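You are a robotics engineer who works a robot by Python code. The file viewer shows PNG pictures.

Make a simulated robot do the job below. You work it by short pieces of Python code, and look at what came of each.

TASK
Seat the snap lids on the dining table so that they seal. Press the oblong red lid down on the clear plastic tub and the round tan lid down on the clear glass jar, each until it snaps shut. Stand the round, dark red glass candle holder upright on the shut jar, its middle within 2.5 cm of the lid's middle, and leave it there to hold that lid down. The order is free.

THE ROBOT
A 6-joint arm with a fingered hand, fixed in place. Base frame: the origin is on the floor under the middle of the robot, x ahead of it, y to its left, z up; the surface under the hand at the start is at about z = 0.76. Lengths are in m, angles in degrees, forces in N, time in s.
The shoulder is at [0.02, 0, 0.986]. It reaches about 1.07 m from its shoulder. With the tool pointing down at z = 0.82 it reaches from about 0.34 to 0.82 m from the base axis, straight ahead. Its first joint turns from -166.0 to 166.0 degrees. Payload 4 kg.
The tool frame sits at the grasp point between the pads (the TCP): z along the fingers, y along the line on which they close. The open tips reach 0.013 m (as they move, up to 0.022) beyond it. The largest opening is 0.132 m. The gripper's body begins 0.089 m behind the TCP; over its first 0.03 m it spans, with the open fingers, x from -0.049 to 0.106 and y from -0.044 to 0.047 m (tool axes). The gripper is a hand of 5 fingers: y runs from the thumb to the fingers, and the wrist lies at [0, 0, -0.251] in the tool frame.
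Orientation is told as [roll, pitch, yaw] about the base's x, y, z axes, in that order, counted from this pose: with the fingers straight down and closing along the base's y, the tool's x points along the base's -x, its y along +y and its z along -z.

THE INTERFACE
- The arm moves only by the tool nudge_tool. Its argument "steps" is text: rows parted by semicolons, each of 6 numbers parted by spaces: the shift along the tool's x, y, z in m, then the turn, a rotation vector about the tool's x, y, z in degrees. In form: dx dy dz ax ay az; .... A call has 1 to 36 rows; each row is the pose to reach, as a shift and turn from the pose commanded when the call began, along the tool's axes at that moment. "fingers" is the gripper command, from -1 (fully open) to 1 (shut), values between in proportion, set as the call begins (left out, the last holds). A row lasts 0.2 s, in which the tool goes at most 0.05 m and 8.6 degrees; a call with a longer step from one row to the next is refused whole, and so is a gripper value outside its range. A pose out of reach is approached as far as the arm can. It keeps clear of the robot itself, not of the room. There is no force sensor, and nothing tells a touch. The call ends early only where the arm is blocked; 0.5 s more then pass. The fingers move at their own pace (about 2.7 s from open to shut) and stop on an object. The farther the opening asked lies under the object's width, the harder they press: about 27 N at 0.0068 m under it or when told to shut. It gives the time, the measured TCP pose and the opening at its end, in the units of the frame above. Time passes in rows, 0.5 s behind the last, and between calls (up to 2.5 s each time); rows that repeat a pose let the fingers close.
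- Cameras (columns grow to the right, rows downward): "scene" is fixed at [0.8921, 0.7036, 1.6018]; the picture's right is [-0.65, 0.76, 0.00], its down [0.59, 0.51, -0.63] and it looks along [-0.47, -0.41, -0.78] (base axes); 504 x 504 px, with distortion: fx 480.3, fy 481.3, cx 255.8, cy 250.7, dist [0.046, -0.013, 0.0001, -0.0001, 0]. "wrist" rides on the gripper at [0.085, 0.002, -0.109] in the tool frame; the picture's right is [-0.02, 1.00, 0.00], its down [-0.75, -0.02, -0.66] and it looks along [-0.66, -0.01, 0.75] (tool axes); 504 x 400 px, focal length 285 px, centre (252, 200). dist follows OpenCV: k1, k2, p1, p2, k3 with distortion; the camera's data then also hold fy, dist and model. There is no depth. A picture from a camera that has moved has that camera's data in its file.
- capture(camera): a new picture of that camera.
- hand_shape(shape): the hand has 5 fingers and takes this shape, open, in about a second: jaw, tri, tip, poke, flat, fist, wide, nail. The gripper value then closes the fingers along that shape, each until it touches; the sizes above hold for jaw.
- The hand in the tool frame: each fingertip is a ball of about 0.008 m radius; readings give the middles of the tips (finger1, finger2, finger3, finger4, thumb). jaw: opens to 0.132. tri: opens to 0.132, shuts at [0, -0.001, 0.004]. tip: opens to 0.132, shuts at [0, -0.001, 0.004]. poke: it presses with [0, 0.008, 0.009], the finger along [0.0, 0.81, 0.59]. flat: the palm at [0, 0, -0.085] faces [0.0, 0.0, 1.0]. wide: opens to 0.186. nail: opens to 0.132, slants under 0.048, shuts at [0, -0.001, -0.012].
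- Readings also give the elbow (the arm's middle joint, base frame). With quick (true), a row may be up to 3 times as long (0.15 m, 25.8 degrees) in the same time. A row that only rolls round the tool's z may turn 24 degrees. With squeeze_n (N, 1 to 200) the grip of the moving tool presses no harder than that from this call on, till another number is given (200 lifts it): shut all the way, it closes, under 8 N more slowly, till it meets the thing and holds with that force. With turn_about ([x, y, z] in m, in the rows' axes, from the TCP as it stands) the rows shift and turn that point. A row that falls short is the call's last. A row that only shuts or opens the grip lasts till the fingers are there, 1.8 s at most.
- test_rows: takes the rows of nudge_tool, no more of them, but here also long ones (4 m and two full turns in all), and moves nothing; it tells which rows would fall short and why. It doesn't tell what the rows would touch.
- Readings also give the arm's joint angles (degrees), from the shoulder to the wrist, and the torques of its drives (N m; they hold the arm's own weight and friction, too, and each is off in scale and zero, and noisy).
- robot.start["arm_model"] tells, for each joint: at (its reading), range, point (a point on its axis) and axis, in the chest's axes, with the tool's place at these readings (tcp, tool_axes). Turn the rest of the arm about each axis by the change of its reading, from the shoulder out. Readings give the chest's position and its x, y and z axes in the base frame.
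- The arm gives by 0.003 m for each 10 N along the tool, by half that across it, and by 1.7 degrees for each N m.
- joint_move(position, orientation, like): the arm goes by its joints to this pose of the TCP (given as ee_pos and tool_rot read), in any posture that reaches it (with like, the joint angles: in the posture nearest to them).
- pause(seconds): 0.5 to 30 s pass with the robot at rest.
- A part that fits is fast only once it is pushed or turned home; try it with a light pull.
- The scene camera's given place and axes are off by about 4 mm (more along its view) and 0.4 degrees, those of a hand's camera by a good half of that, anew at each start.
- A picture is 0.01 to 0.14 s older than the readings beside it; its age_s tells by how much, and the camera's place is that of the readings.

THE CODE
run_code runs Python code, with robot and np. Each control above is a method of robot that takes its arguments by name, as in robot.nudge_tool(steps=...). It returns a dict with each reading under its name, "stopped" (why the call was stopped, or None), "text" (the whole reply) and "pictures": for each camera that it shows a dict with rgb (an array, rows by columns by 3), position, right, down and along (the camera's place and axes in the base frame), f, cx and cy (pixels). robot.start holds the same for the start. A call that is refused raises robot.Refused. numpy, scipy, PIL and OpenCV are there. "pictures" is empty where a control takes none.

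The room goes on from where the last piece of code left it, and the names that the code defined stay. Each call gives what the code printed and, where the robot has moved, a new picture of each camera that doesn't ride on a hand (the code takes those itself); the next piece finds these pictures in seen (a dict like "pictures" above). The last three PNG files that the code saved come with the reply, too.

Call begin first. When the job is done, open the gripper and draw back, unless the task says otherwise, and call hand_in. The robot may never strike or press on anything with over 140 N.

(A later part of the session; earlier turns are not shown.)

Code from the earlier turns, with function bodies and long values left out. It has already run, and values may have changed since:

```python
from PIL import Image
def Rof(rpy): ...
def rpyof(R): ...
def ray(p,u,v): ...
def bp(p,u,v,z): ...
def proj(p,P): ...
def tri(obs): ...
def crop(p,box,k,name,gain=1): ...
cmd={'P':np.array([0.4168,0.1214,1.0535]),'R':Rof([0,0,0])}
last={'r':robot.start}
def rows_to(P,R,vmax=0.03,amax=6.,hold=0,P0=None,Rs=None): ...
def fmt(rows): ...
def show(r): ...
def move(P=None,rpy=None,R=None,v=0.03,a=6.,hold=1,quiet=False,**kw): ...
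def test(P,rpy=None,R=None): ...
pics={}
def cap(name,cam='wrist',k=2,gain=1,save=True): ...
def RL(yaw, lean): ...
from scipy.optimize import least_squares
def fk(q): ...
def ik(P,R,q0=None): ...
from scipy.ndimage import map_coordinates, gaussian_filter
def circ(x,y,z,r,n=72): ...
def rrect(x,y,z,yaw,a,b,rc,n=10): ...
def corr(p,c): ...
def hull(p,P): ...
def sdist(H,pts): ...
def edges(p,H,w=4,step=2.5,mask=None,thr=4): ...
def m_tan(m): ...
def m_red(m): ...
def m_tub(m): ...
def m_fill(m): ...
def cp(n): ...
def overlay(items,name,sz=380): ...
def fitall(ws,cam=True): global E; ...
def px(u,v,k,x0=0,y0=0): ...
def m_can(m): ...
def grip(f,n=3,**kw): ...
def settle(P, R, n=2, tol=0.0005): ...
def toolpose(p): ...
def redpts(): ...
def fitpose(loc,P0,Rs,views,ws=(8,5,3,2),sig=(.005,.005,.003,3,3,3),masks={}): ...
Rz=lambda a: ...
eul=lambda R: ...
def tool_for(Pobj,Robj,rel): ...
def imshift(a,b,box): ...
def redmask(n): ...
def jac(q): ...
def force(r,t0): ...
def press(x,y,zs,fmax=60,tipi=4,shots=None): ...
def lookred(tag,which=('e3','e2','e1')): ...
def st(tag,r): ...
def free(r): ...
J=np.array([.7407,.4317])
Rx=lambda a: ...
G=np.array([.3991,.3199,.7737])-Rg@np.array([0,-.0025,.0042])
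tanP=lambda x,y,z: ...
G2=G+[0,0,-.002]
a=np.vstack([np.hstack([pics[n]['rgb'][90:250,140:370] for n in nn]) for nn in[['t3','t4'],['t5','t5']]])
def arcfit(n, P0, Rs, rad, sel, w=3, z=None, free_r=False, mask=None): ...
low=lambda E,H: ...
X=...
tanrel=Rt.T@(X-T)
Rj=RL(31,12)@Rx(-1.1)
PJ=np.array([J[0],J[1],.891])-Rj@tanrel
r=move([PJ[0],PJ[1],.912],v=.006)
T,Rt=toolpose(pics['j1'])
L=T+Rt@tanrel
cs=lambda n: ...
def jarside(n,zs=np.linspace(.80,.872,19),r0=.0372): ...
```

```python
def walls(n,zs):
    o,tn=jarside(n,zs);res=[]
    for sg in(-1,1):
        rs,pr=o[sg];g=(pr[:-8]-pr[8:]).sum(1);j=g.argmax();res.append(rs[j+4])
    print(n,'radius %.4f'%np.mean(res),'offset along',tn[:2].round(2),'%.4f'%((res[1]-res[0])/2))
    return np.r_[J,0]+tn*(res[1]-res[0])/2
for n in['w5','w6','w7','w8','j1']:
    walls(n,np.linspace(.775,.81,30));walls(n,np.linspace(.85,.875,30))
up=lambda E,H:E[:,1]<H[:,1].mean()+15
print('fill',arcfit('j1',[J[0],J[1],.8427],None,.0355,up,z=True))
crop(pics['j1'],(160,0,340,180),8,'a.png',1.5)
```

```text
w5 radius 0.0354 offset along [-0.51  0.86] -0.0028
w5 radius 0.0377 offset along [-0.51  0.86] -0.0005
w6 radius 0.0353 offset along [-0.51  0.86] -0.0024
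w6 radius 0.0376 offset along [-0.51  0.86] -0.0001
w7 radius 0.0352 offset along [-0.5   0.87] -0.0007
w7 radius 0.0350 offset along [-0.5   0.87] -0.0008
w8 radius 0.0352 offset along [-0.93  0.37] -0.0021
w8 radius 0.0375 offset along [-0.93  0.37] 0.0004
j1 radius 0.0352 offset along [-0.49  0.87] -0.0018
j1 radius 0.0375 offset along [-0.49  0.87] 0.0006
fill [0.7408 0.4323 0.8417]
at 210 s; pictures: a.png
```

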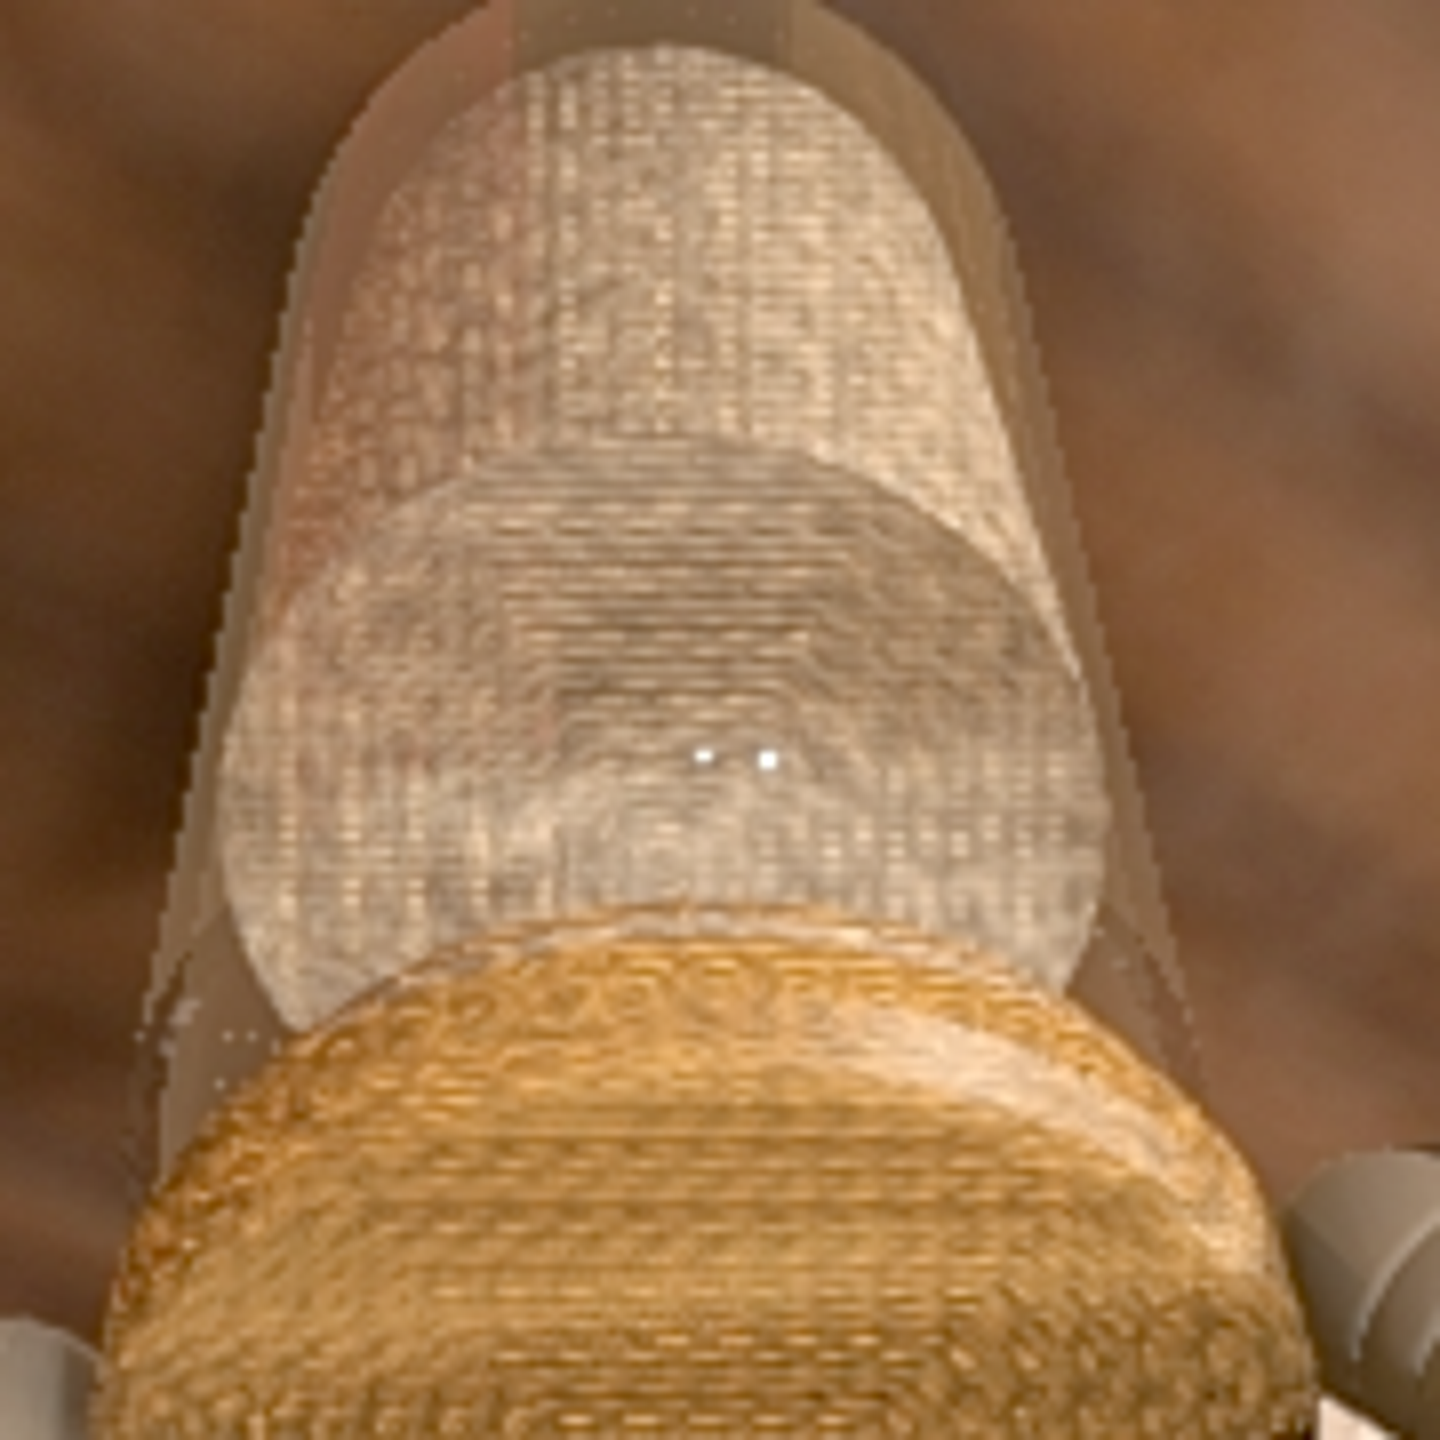

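```python
xy=np.array([.7376,.4320])
move([*xy,.906],v=.004)
cap('j2',save=False);T,Rt=toolpose(pics['j2']);print('lid',T+Rt@tanrel,'jar',arcfit('j2',[J[0],J[1],.8422],None,.0355,up,z=True));walls('j2',np.linspace(.85,.87,30))
t0=np.array(last['r']['joint torques'])
for z in np.arange(.902,.883,-.002):
    r=move([*xy,z],v=.004,quiet=True);F=force(r,t0)
    print('cmd %.4f'%z,r['ee_pos'],r['tool_rot'],'give %.1f'%(1000*(r['ee_pos'][2]-z)),'F',F.round(1),r['width'])
    if F[2]>5 and r['ee_pos'][2]-z>.002: break
cap('j3');cap('js3','scene',save=False)
a=np.hstack([pics[n]['rgb'][0:250,140:370] for n in['j2','j3']]);Image.fromarray(a).resize((1380,750),Image.BICUBIC).save('a.png')
```

```text
t 210.4 pos [0.7384, 0.4325, 0.9061] rot [1.4, -12.0, 31.1] w 0.0673 err [0.8 0.5 0.1] stop None
lid [0.7424 0.4301 0.9071] jar [0.7421 0.431  0.8416]
j2 radius 0.0373 offset along [-0.52  0.85] -0.0012
cmd 0.9020 [0.7374, 0.4308, 0.904] [1.3, -12.0, 31.1] give 2.0 F [ 0.7 -0.3 -1. ] 0.0673
cmd 0.9000 [0.7369, 0.432, 0.8987] [1.3, -11.9, 31.1] give -1.3 F [-0.5 -0.2 -0.3] 0.0673
cmd 0.8980 [0.7371, 0.4317, 0.8977] [1.3, -12.0, 31.1] give -0.3 F [-1.3 -1.3  1.2] 0.0673
cmd 0.8960 [0.7371, 0.4318, 0.8948] [1.3, -12.0, 31.1] give -1.2 F [ 0.3 -1.1  0.1] 0.0673
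cmd 0.8940 [0.7364, 0.4316, 0.8933] [1.3, -12.0, 31.1] give -0.7 F [ 0.2 -0.8  0.8] 0.0673
cmd 0.8920 [0.7379, 0.4322, 0.8916] [1.3, -12.0, 31.1] give -0.4 F [ 0.3 -0.7  0.8] 0.0673
cmd 0.8900 [0.7375, 0.4326, 0.8912] [1.4, -12.1, 31.1] give 1.2 F [ 2.  -1.   2.8] 0.0672
cmd 0.8880 [0.7386, 0.432, 0.8919] [1.4, -12.1, 31.1] give 3.9 F [-0.5  1.   5.5] 0.0668
at 215 s; pictures: scene, j3.png, a.png
```

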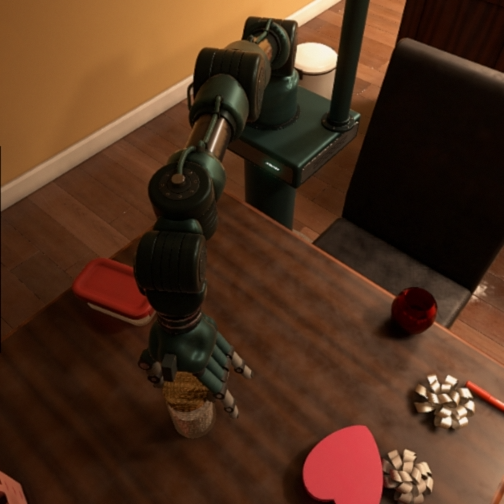

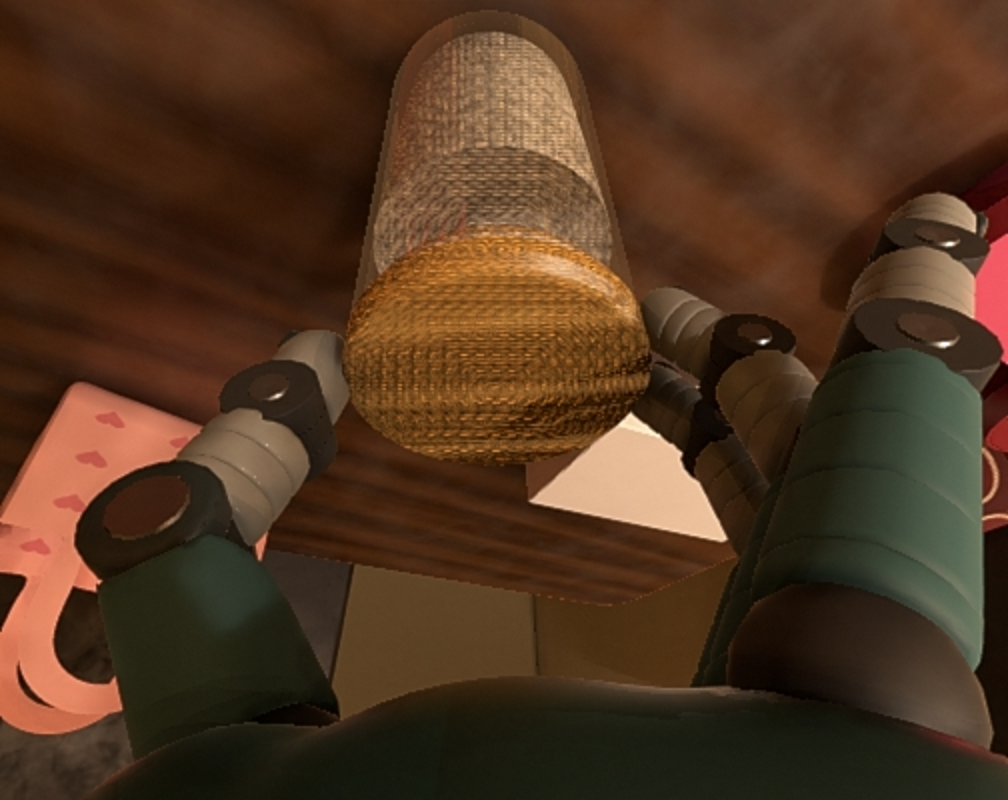

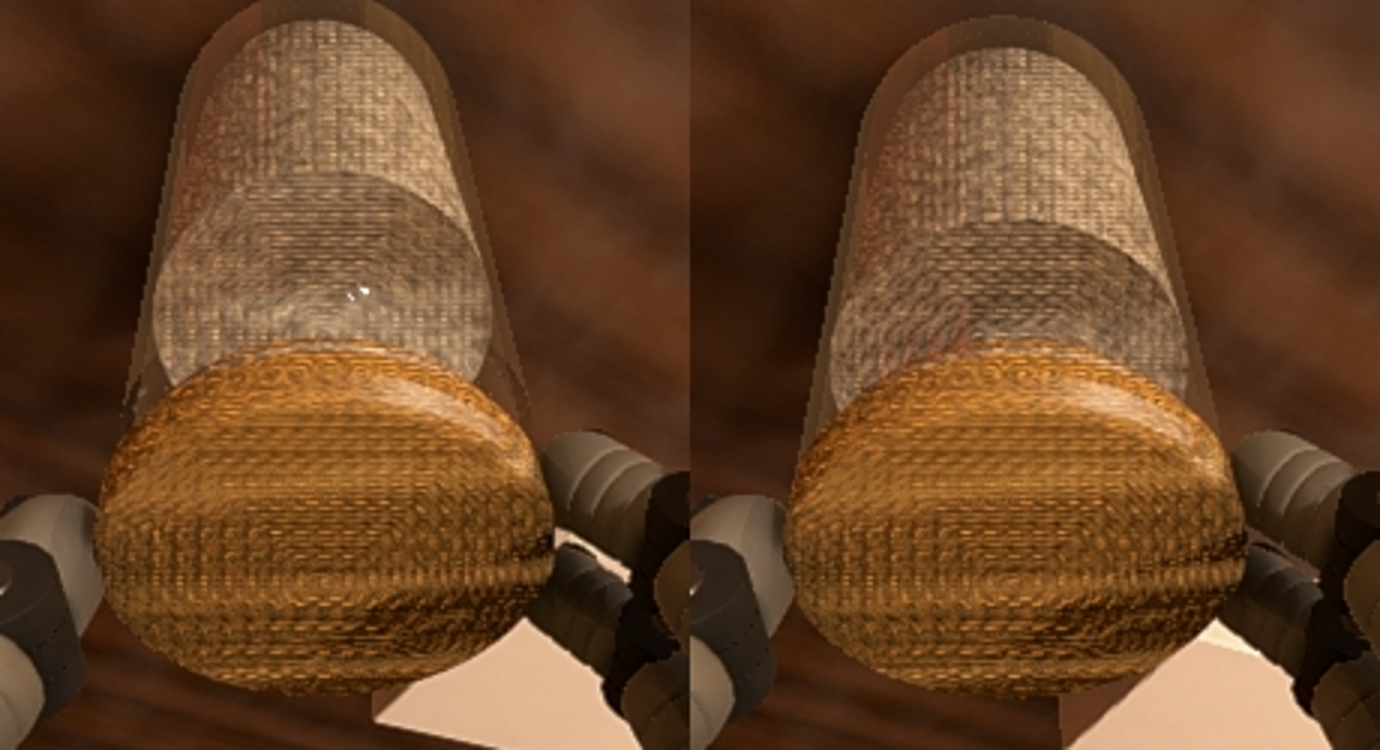

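```python
move([*xy,.8905])
grip(-.7,n=5)
move([*xy,.925],v=.008)
move([0.68,0.395,0.94],R=RL(31,12));cap('k1',save=False)
robot.hand_shape(shape='jaw');grip(-1,n=3)
SIDE=([0.665,0.386,0.875],RL(31,42))
move([0.64,0.37,0.92],R=RL(31,30));move(SIDE[0],R=SIDE[1],v=.015);cap('k2');cap('ks2','scene',save=False)
crop(pics['k2'],(190,130,330,240),10,'a.png',1.5)
```

```text
t 215.1 pos [0.7391, 0.4324, 0.8922] rot [1.4, -12.0, 31.1] w 0.0668 err [1.5 0.4 1.7] stop None
f -0.7 w 0.1116 tips [[0.0356, 0.1019, -0.0123], [0.0121, 0.0641, 0.0049], [-0.0123, 0.0633, 0.0054], [-0.0347, 0.1028, -0.0121], [0.0001, -0.0662, 0.003]] None
t 219.3 pos [0.7381, 0.434, 0.9255] rot [1.3, -12.0, 31.1] w 0.1116 err [0.5 2.  0.5] stop None
t 220.5 pos [0.6805, 0.395, 0.9409] rot [0.3, -12.3, 30.8] w 0.1116 err [ 0.5 -0.   0.9] stop None
f -1 w 0.1323 tips [[0.0351, 0.0737, 0.0055], [0.0125, 0.0742, 0.0065], [-0.012, 0.0742, 0.0055], [-0.0354, 0.0747, 0.0051], [-0.0002, -0.077, 0.0027]] None
t 223.1 pos [0.64, 0.3687, 0.9199] rot [-0.3, -30.0, 31.0] w 0.1323 err [-0.  -1.3 -0.1] stop None
t 224.5 pos [0.6656, 0.3874, 0.8741] rot [-0.2, -42.1, 31.3] w 0.1323 err [ 0.6  1.4 -0.9] stop None
at 225 s; pictures: scene, k2.png, a.png
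```

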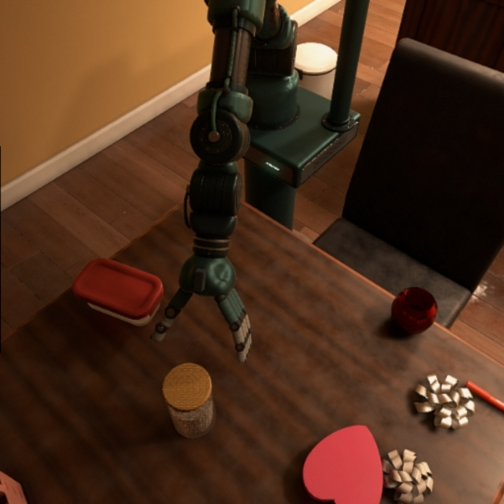

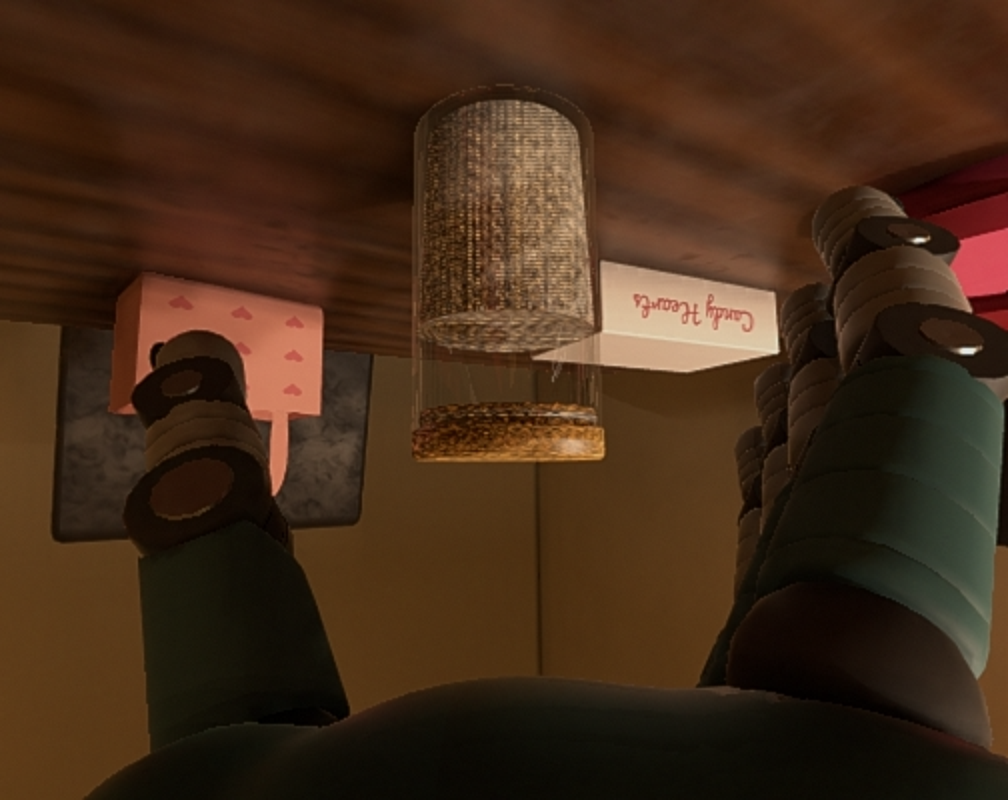

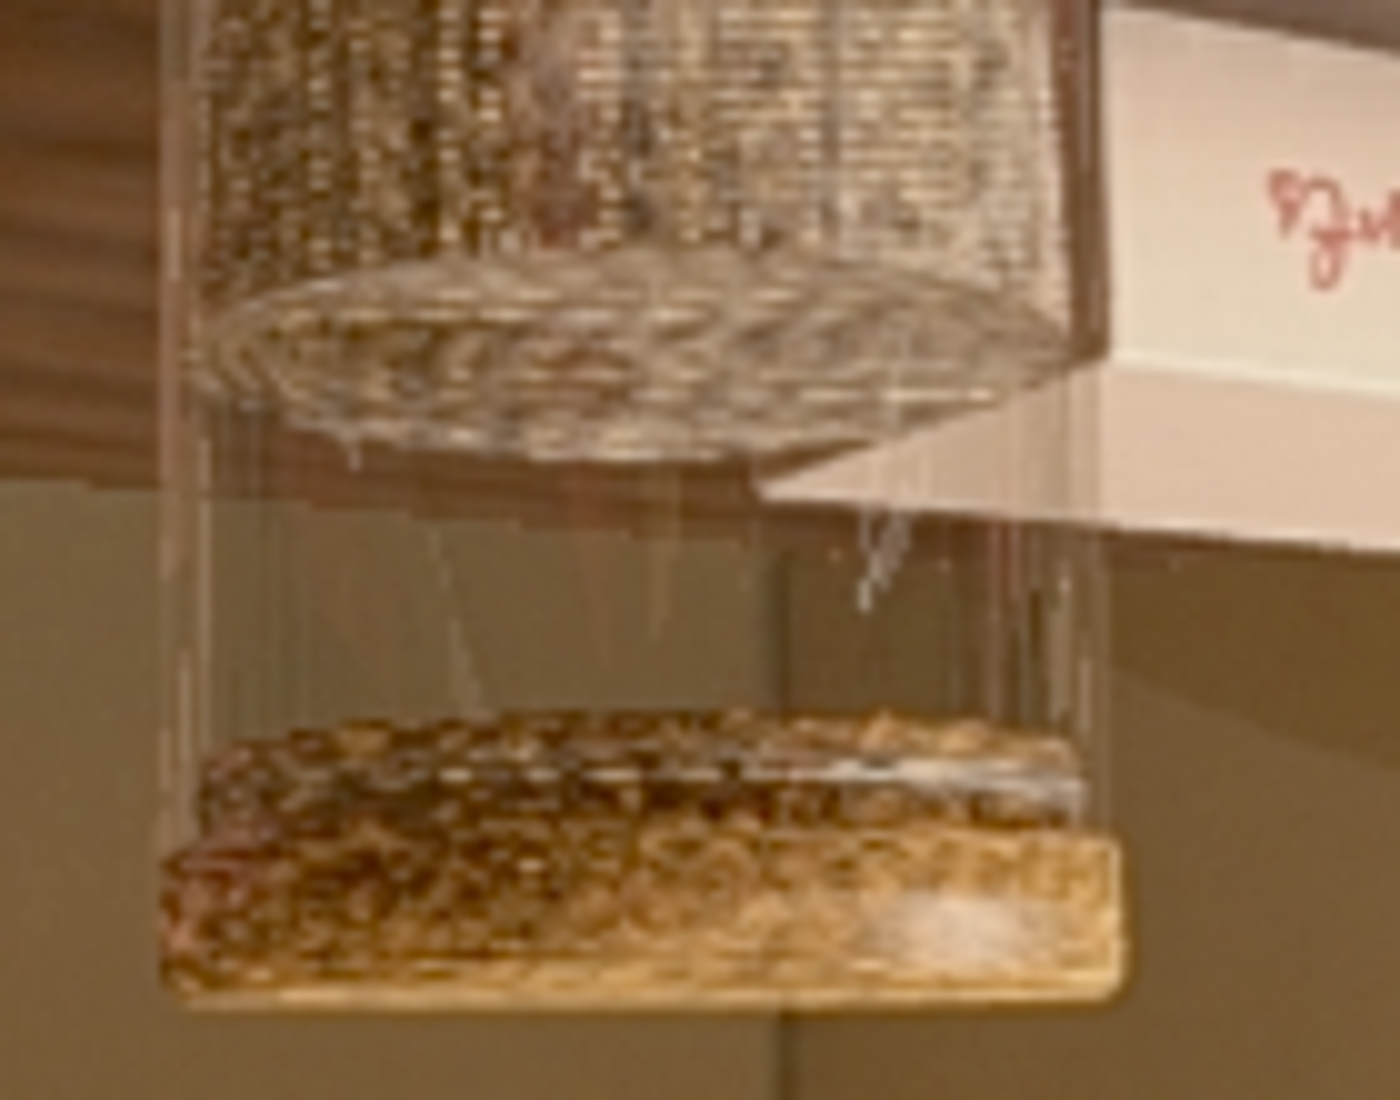

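```python
move([0.64,0.37,0.92],R=RL(31,30));move([0.68,0.395,0.94],R=RL(31,12))
X=arcfit('k1',[J[0],J[1],.8915],None,.0368,low,z=True);print('lid top',X)
robot.hand_shape(shape='tri');r=grip(.85,n=6,squeeze_n=200)
Rq=RL(31,11.5)
tip=np.array([.010,.009,.005]);Cq=np.array([.7412,.4319,.8915+.008])-Rq@tip;print(Cq)
move(Cq+[0,0,.025],R=Rq,v=.015);move(Cq+[0,0,.005],v=.006)
cap('q0',save=False)
def press2(C,depths,fmax,tipi=1,gain=0.00010):
    t0=np.array(last['r']['joint torques']);off=np.zeros(2)
    for d in depths:
        r=move([C[0]+off[0],C[1]+off[1],C[2]-d],v=.004,quiet=True);F=force(r,t0)
        tp=np.array(r['ee_pos'])+Rof(r['tool_rot'])@np.array(r['fingertips'][tipi])
        print('d %.3f'%d,r['ee_pos'],r['tool_rot'],'give %.1f'%(1000*(r['ee_pos'][2]-cmd['P'][2])),'F',F.round(1),'tip',tp,r['fingertips'][tipi],(1000*off).round(1))
        if F[2]>8: off+=np.clip(gain*F[:2],-.0005,.0005)
        if abs(F[2])>fmax or np.hypot(F[0],F[1])>18: break
press2(Cq,np.arange(-.002,.0171,.002),38)
cap('q1')
```

```text
t 225.5 pos [0.6398, 0.3695, 0.9214] rot [-0.3, -30.0, 31.2] w 0.1323 err [-0.2 -0.5  1.4] stop None
t 226.7 pos [0.6795, 0.3935, 0.9416] rot [-0.1, -12.0, 31.4] w 0.1323 err [-0.5 -1.5  1.6] stop None
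lid top [0.7418 0.4329 0.892 ]
f 0.85 w 0.0099 tips [[0.035, 0.1012, -0.0094], [0.0125, 0.0122, 0.0056], [-0.0116, 0.013, 0.0051], [-0.0346, 0.0999, -0.01], [0.0004, -0.0151, 0.0025]] None
[0.7534 0.4287 0.9064]
t 233.2 pos [0.7475, 0.4279, 0.9299] rot [0.2, -11.5, 31.1] w 0.0099 err [-5.9 -0.8 -1.5] stop None
t 234.5 pos [0.7473, 0.4259, 0.9118] rot [0.2, -11.4, 31.1] w 0.0101 err [-6.1 -2.8  0.4] stop None
d -0.002 [0.7467, 0.426, 0.91] [0.3, -11.5, 31.1] give 1.6 F [1.1 1.3 2. ] tip [0.7308 0.4307 0.9021] [0.0125, 0.0122, 0.0056] [0. 0.]
d 0.000 [0.7479, 0.4259, 0.9119] [0.3, -11.5, 31.1] give 5.5 F [-0.5  0.2  5.2] tip [0.7325 0.4317 0.9046] [0.0114, 0.0129, 0.0052] [0. 0.]
d 0.002 [0.7472, 0.425, 0.9104] [0.4, -11.5, 31.2] give 6.0 F [-1.4  0.2  8.9] tip [0.7317 0.4297 0.9037] [0.0119, 0.012, 0.0045] [0. 0.]
d 0.004 [0.7469, 0.4253, 0.9108] [0.2, -11.5, 31.2] give 8.4 F [ 0.1  1.9 10.9] tip [0.7311 0.43   0.905 ] [0.012, 0.0122, 0.0035] [-0.1  0. ]
d 0.006 [0.7469, 0.4256, 0.9095] [0.2, -11.6, 31.2] give 9.1 F [-1.5  1.9 17.2] tip [0.7323 0.4294 0.9032] [0.0116, 0.0108, 0.0041] [-0.1  0.2]
d 0.008 [0.7467, 0.4259, 0.9096] [0.2, -11.6, 31.2] give 11.2 F [-0.6  0.4 20.4] tip [0.7321 0.4297 0.9033] [0.0116, 0.0108, 0.0041] [-0.3  0.4]
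d 0.010 [0.747, 0.4253, 0.9096] [0.3, -11.6, 31.2] give 13.2 F [-0.4  0.7 25.3] tip [0.7324 0.4291 0.9033] [0.0116, 0.0108, 0.0041] [-0.3  0.4]
d 0.012 [0.747, 0.4252, 0.9095] [0.3, -11.6, 31.1] give 15.1 F [ 1.   0.6 26.6] tip [0.7314 0.4295 0.9032] [0.0122, 0.0117, 0.004] [-0.4  0.5]
d 0.014 [0.7466, 0.4255, 0.9094] [0.3, -11.8, 31.0] give 17.0 F [-0.1 -0.2 31.4] tip [0.7315 0.4293 0.9026] [0.0122, 0.011, 0.0045] [-0.3  0.6]
d 0.016 [0.7465, 0.4254, 0.9093] [0.5, -11.7, 31.1] give 18.9 F [ 1.3  0.8 33.3] tip [0.7313 0.4291 0.9025] [0.0122, 0.011, 0.0045] [-0.3  0.5]
at 242 s; pictures: scene, q1.png
```

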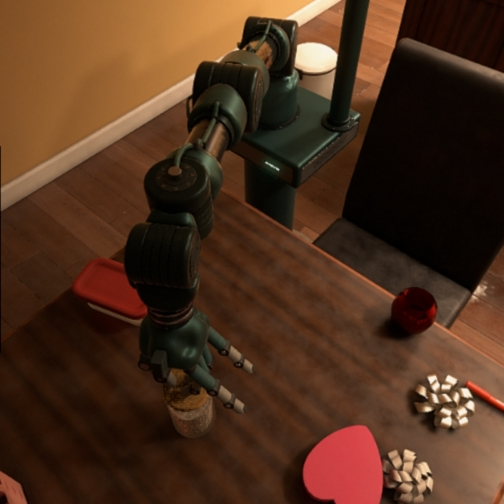

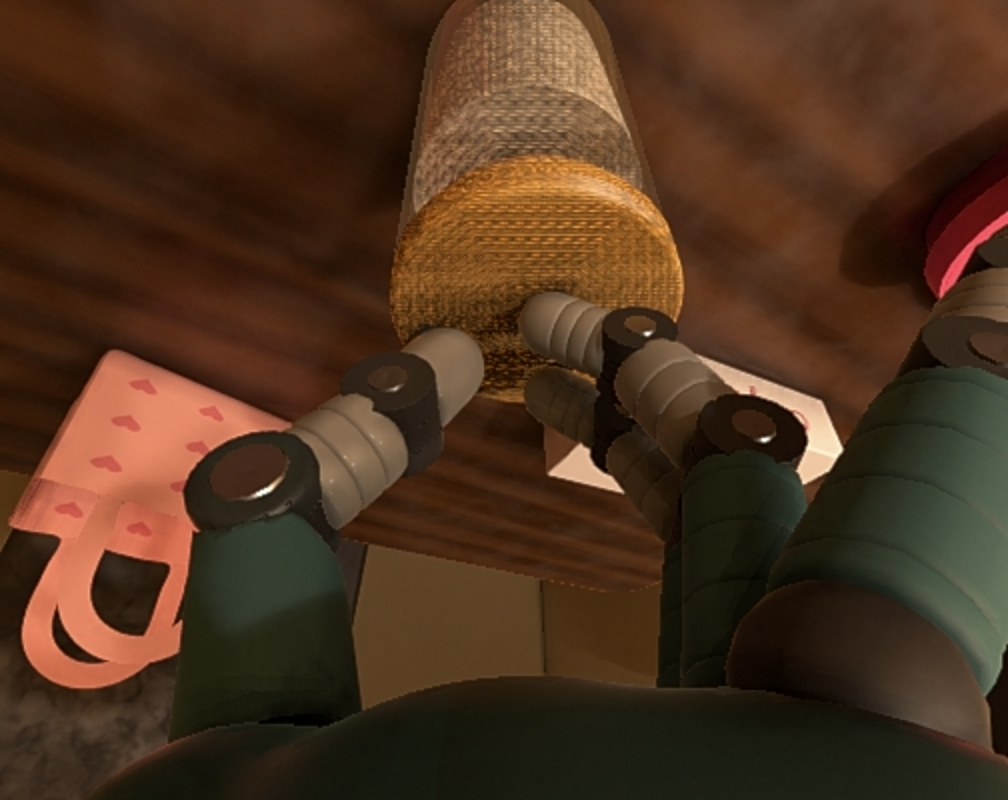

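```python
t0=np.array([-1.64,-39.6,1.05,-10.8,0.34,-0.09,0.05])
for i in range(3):
    r=move(cmd['P']-[0,0,.002],v=.004);print(force(r,t0).round(1),r['fingertips'][1])
robot.pause(seconds=.5)
r=move(cmd['P']+[0,0,.034],v=.005);print(r['text'])
r=move([.69,.40,.94],R=RL(31,14));cap('k3',save=False)
def resync(n=3):
    E=[]
    for i in range(n):
        r=move(cmd['P']+[0,0,.002*(-1)**i],quiet=True);E.append(np.array(r['ee_pos'])-cmd['P'])
    e=np.mean(E,0);print('offset',e,r['tool_rot'],rpyof(cmd['R']));return e
e=resync(4)
```

```text
t 242.4 pos [0.7467, 0.4253, 0.9091] rot [0.3, -11.9, 31.1] w 0.0112 err [-6.4 -4.  20.7] stop None
[ 2.6 -0.4 37.9] [0.0122, 0.0123, 0.0044]
t 242.9 pos [0.7467, 0.4252, 0.9091] rot [0.3, -11.9, 31.1] w 0.0111 err [-6.4 -4.1 22.7] stop None
[ 1.3  1.4 41.7] [0.0122, 0.0123, 0.0044]
t 243.6 pos [0.7469, 0.4251, 0.9092] rot [0.2, -12.0, 31.1] w 0.0098 err [-6.2 -4.2 24.8] stop None
[ 2.6 -0.9 44.4] [0.0122, 0.0123, 0.0044]
t 246.2 pos [0.7476, 0.4256, 0.9185] rot [-0.1, -11.5, 31.4] w 0.0116 err [-5.5 -3.7  0.1] stop None
t: 246.2
ee_pos: [0.7476, 0.4256, 0.9185]
tool_rot: [-0.1, -11.5, 31.4]
width: 0.0116
shape: tri
fingertips: [[0.035, 0.1012, -0.0094], [0.0115, 0.0178, 0.0072], [-0.0116, 0.013, 0.0051], [-0.0347, 0.1008, -0.0104], [0.0004, -0.0151, 0.0025]]
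joint angles: [-30.3, 67.6, 0.0, 22.1, -0.7, 78.8, -90.3]
joint torques: [-1.81, -39.67, 0.84, -9.8, 0.25, -0.07, 0.08]
elbow: [0.3951, 0.2191, 1.1207]
joints allow a turn about the tool's z of: [270.0, -90.0]
chest position: [0.0002, 0.0003, 0.9861]
chest axes: [[1.0, 0.0, 0.0], [0.0, 1.0, 0.0], [0.0, 0.0, 1.0]]
t 247.4 pos [0.6835, 0.3971, 0.9376] rot [-0.3, -14.2, 31.0] w 0.0115 err [-6.5 -2.9 -2.4] stop None
offset [-0.0058 -0.0016 -0.0019] [-0.2, -14.0, 31.0] [  0. -14.  31.]
at 250 s; pictures: scene
```

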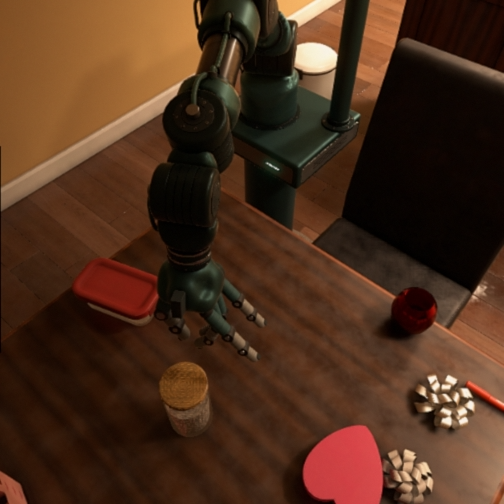

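```python
cmd['P']=cmd['P']+e
robot.hand_shape(shape='jaw');grip(-1,n=3)
move([0.68,0.395,0.94],R=RL(31,12));cap('k4',save=False)
move([0.64,0.37,0.92],R=RL(31,30));move(SIDE[0],R=SIDE[1],v=.015);cap('k5');cap('ks5','scene',save=False)
a=np.hstack([pics[n]['rgb'][30:245,180:320] for n in['k2','k5']]);a=(255*(a/255.)**.7).astype('uint8');Image.fromarray(a).resize((1400,1075),Image.BICUBIC).save('a.png')
a=np.hstack([pics[n]['rgb'][0:260,160:350] for n in['k1','q0','q1','k3','k4']]);a=(255*(a/255.)**.7).astype('uint8');Image.fromarray(a).resize((1900,520),Image.BICUBIC).save('b.png')
for n in['k1','k4']: print(n,arcfit(n,[J[0],J[1],.892],None,.0368,low,w=8,z=True))
```

```text
f -1 w 0.1316 tips [[0.035, 0.0718, 0.008], [0.0126, 0.0739, 0.0049], [-0.0125, 0.0741, 0.005], [-0.0342, 0.0742, 0.0051], [-0.0004, -0.0773, 0.0037]] None
t 252.5 pos [0.6795, 0.393, 0.9408] rot [-0.1, -12.1, 31.0] w 0.1316 err [-0.5 -2.   0.8] stop None
t 253.6 pos [0.6406, 0.3701, 0.9214] rot [0.0, -30.2, 30.9] w 0.1316 err [0.6 0.1 1.4] stop None
t 254.8 pos [0.6673, 0.3858, 0.8766] rot [0.2, -41.9, 30.7] w 0.1316 err [ 2.3 -0.2  1.6] stop None
k1 [0.7413 0.4326 0.8923]
k4 [0.7425 0.4263 0.8922]
at 255 s; pictures: scene, k5.png, a.png, b.png
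```

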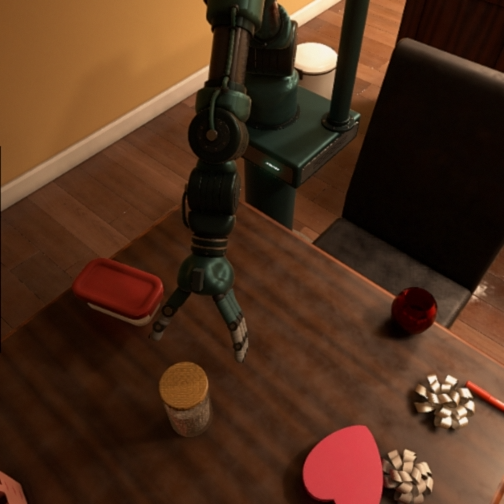

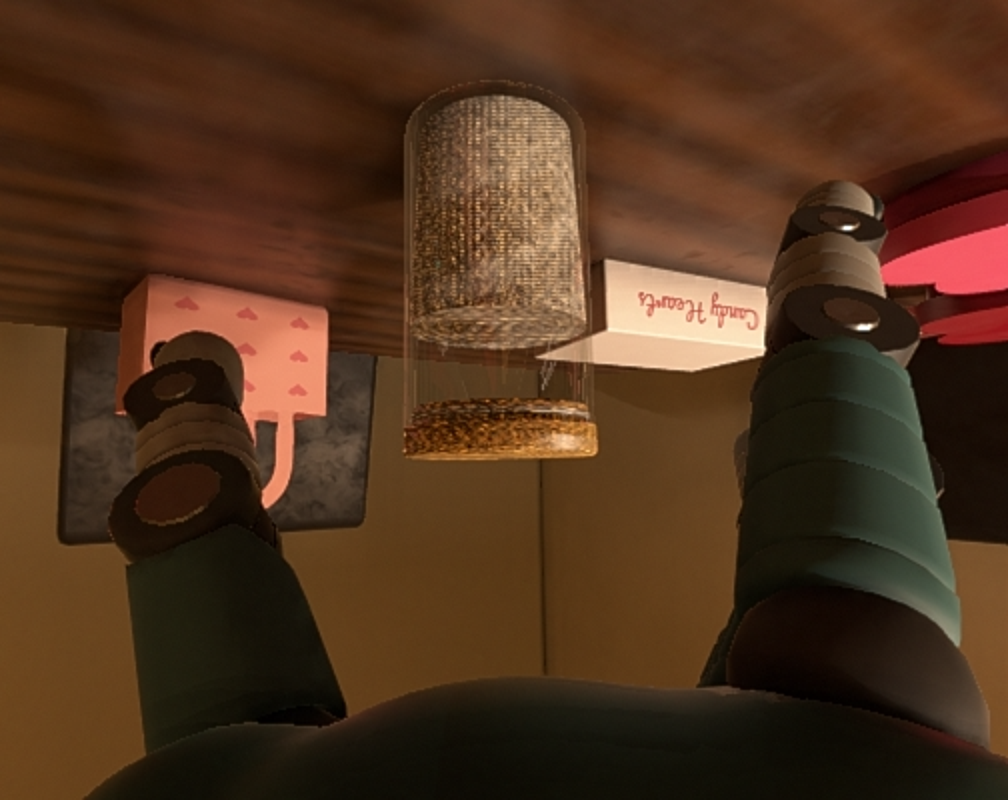

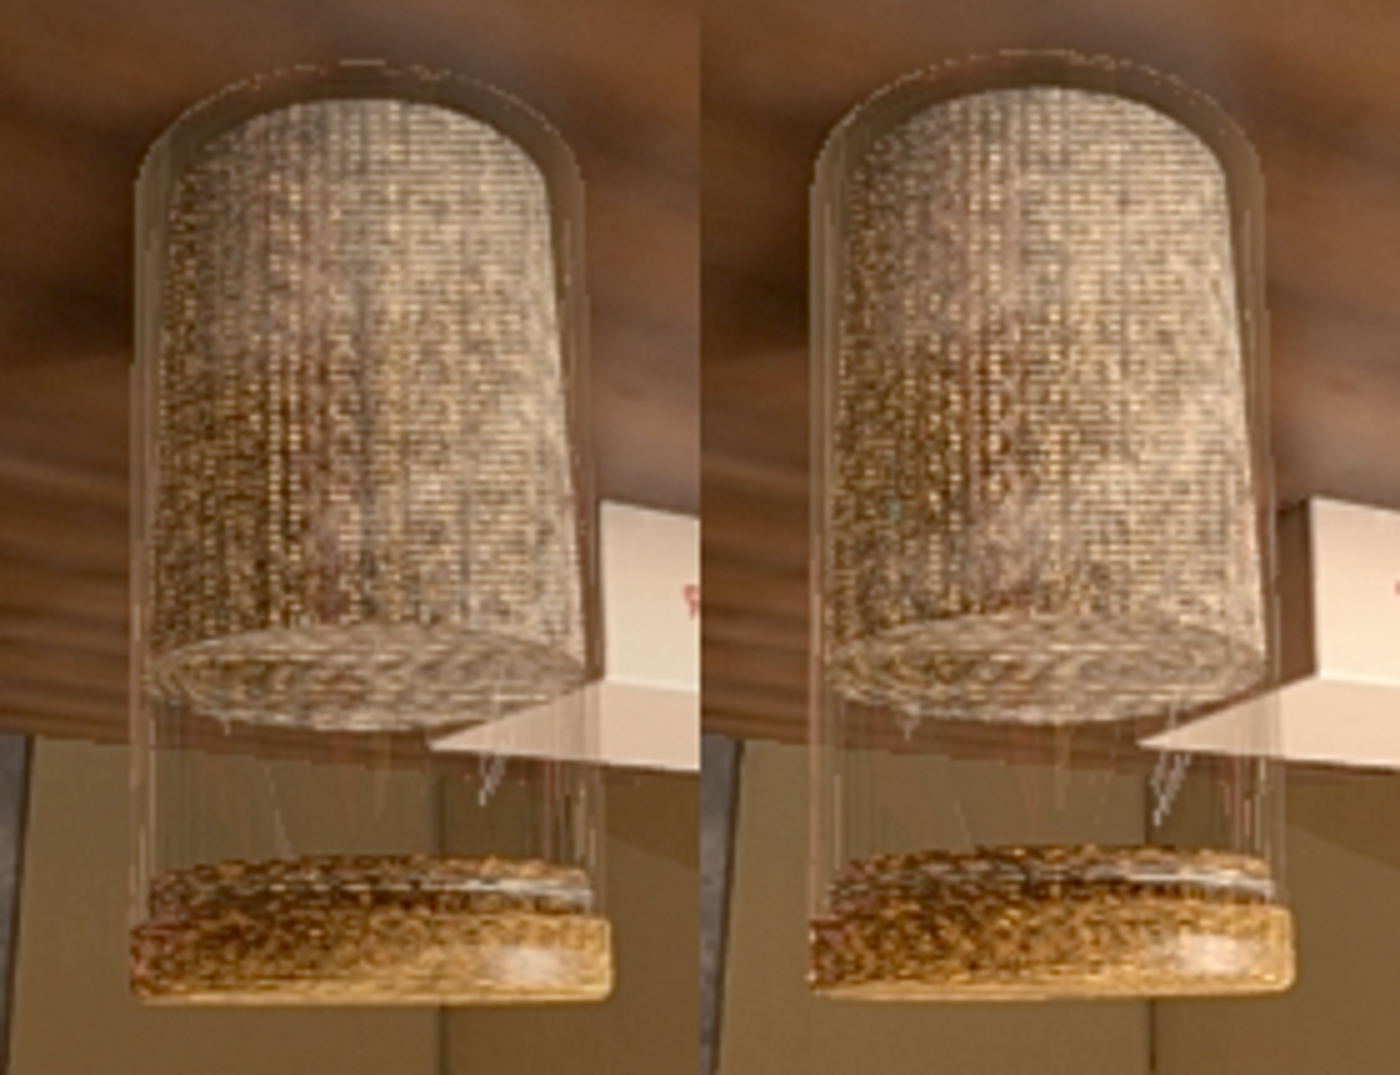

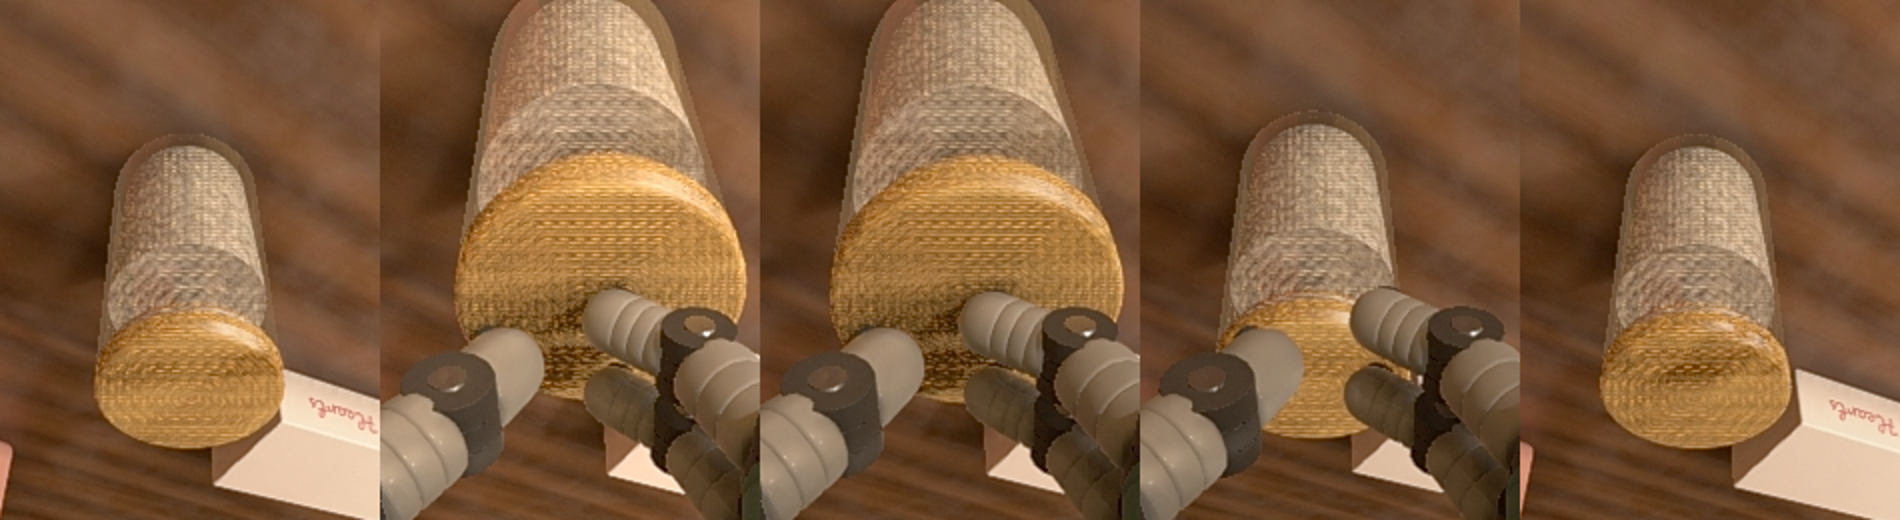

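```python
print(last['r']['fingertips'])
move([0.64,0.37,0.92],R=RL(31,30));move([0.68,0.395,0.94],R=RL(31,12));print(last['r']['fingertips'])
robot.hand_shape(shape='tri');r=grip(-.6,n=6)
J2=np.array([.7420,.4262])
PJ=np.array([J2[0],J2[1],.8925])-Rj@np.array([-.0022,-.0033,.0003]);print(PJ)
move([PJ[0],PJ[1],.925],R=Rj,v=.015)
r=move([PJ[0],PJ[1],.905],v=.006)
cap('m0');X=arcfit('m0',[J2[0],J2[1],.8922],None,.0368,low,w=6,z=True);T,Rt=toolpose(pics['m0']);print(X,T,X-T, Rj@np.array([-.0022,-.0033,.0003]))
```

```text
[[0.035, 0.0718, 0.008], [0.0126, 0.0739, 0.0049], [-0.0125, 0.0741, 0.005], [-0.0342, 0.0742, 0.0051], [-0.0004, -0.0773, 0.0037]]
t 255.7 pos [0.6377, 0.3686, 0.9197] rot [-0.3, -30.3, 31.0] w 0.1316 err [-2.3 -1.4 -0.3] stop None
t 256.8 pos [0.679, 0.3933, 0.9424] rot [-0.1, -12.0, 30.9] w 0.1316 err [-1.  -1.7  2.4] stop None
[[0.035, 0.0718, 0.008], [0.0126, 0.0739, 0.0049], [-0.0125, 0.0741, 0.005], [-0.0342, 0.0742, 0.0051], [-0.0004, -0.0773, 0.0037]]
f -0.6 w 0.1049 tips [[0.0357, 0.1015, -0.0108], [0.0124, 0.0608, 0.005], [-0.0121, 0.061, 0.0058], [-0.0352, 0.0989, -0.009], [-0.0006, -0.0632, 0.003]] None
[0.7384 0.4279 0.8924]
t 261.6 pos [0.7385, 0.4273, 0.9264] rot [0.8, -11.8, 31.2] w 0.1049 err [ 0.1 -0.6  1.4] stop None
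t 262.7 pos [0.7392, 0.4279, 0.9066] rot [0.9, -11.9, 31.2] w 0.1049 err [0.8 0.  1.6] stop None
[0.7424 0.4254 0.893 ] [0.7386 0.4281 0.907 ] [ 0.0039 -0.0028 -0.014 ] [ 0.0036 -0.0017  0.0001]
at 263 s; pictures: scene, m0.png
```

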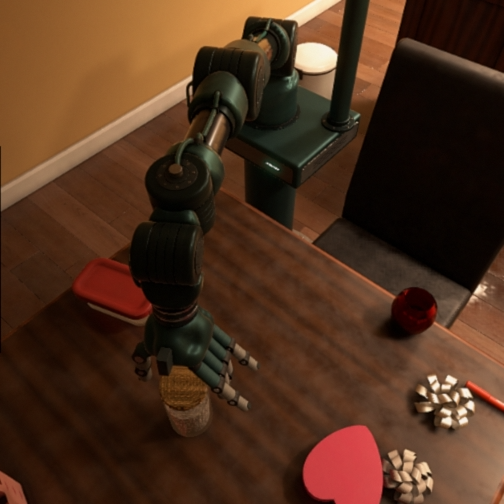

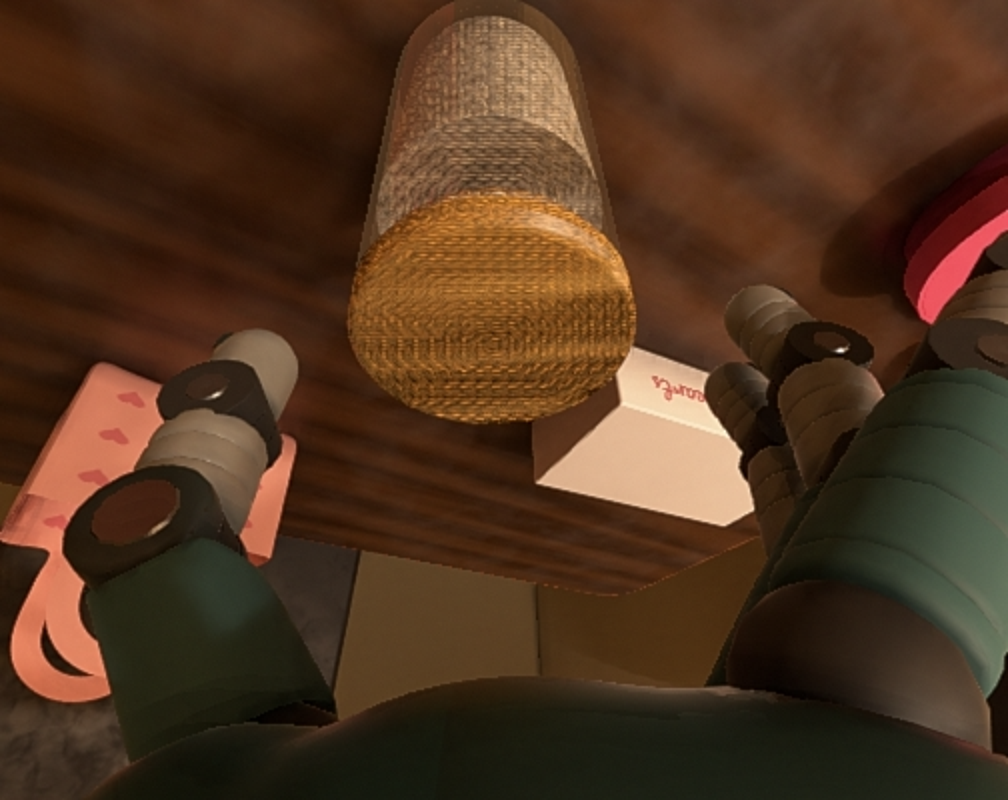

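```python
xy=np.array([PJ[0]+.0003,PJ[1]-.0008])
r=move([*xy,.8915],v=.005)
r=grip(1,n=6,squeeze_n=18);show(r);t0=np.array(r['joint torques']);cap('m1',save=False);cap('ms1','scene',save=False)
for z in(.8935,.8955,.8975):
    r=move([*xy,z],v=.002);print(force(r,t0).round(1))
cap('m2',save=False);cap('ms2','scene',save=False)
a=np.hstack([pics[n]['rgb'][0:250,140:370] for n in['m1','m2']]);Image.fromarray(a).resize((1380,750),Image.BICUBIC).save('a.png')
a=np.hstack([pics[n]['rgb'][360:450,145:235] for n in['ms1','ms2']]);a=(255*(a/255.)**.65).astype('uint8');Image.fromarray(a).resize((1440,720),Image.BICUBIC).save('b.png')
```

```text
t 263.5 pos [0.7402, 0.4257, 0.8936] rot [0.9, -11.9, 31.2] w 0.1049 err [ 1.5 -1.4  2.1] stop None
f 1 w 0.0666 tips [[0.0356, 0.0816, 0.0029], [0.012, 0.0384, 0.0055], [-0.0113, 0.0393, 0.0045], [-0.035, 0.0796, 0.0025], [0.0, -0.0459, 0.0034]] None
t 266.9 pos [0.7399, 0.4261, 0.8931] rot [1.0, -11.9, 31.3] w 0.0666 err [ 1.2 -1.   1.6] stop None
t 267.5 pos [0.7389, 0.4273, 0.8949] rot [1.0, -11.9, 31.2] w 0.067 err [0.2 0.2 1.4] stop None
[-0.  -1.5 -0. ]
t 268.0 pos [0.7402, 0.4257, 0.8973] rot [1.0, -11.8, 31.2] w 0.0694 err [ 1.5 -1.4  1.8] stop None
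[-1.3 -1.7  1.5]
t 268.5 pos [0.7399, 0.4256, 0.8982] rot [1.0, -11.8, 31.2] w 0.0694 err [ 1.2 -1.5  0.7] stop None
[-0.6 -1.   0.4]
at 269 s; pictures: scene, a.png, b.png
```

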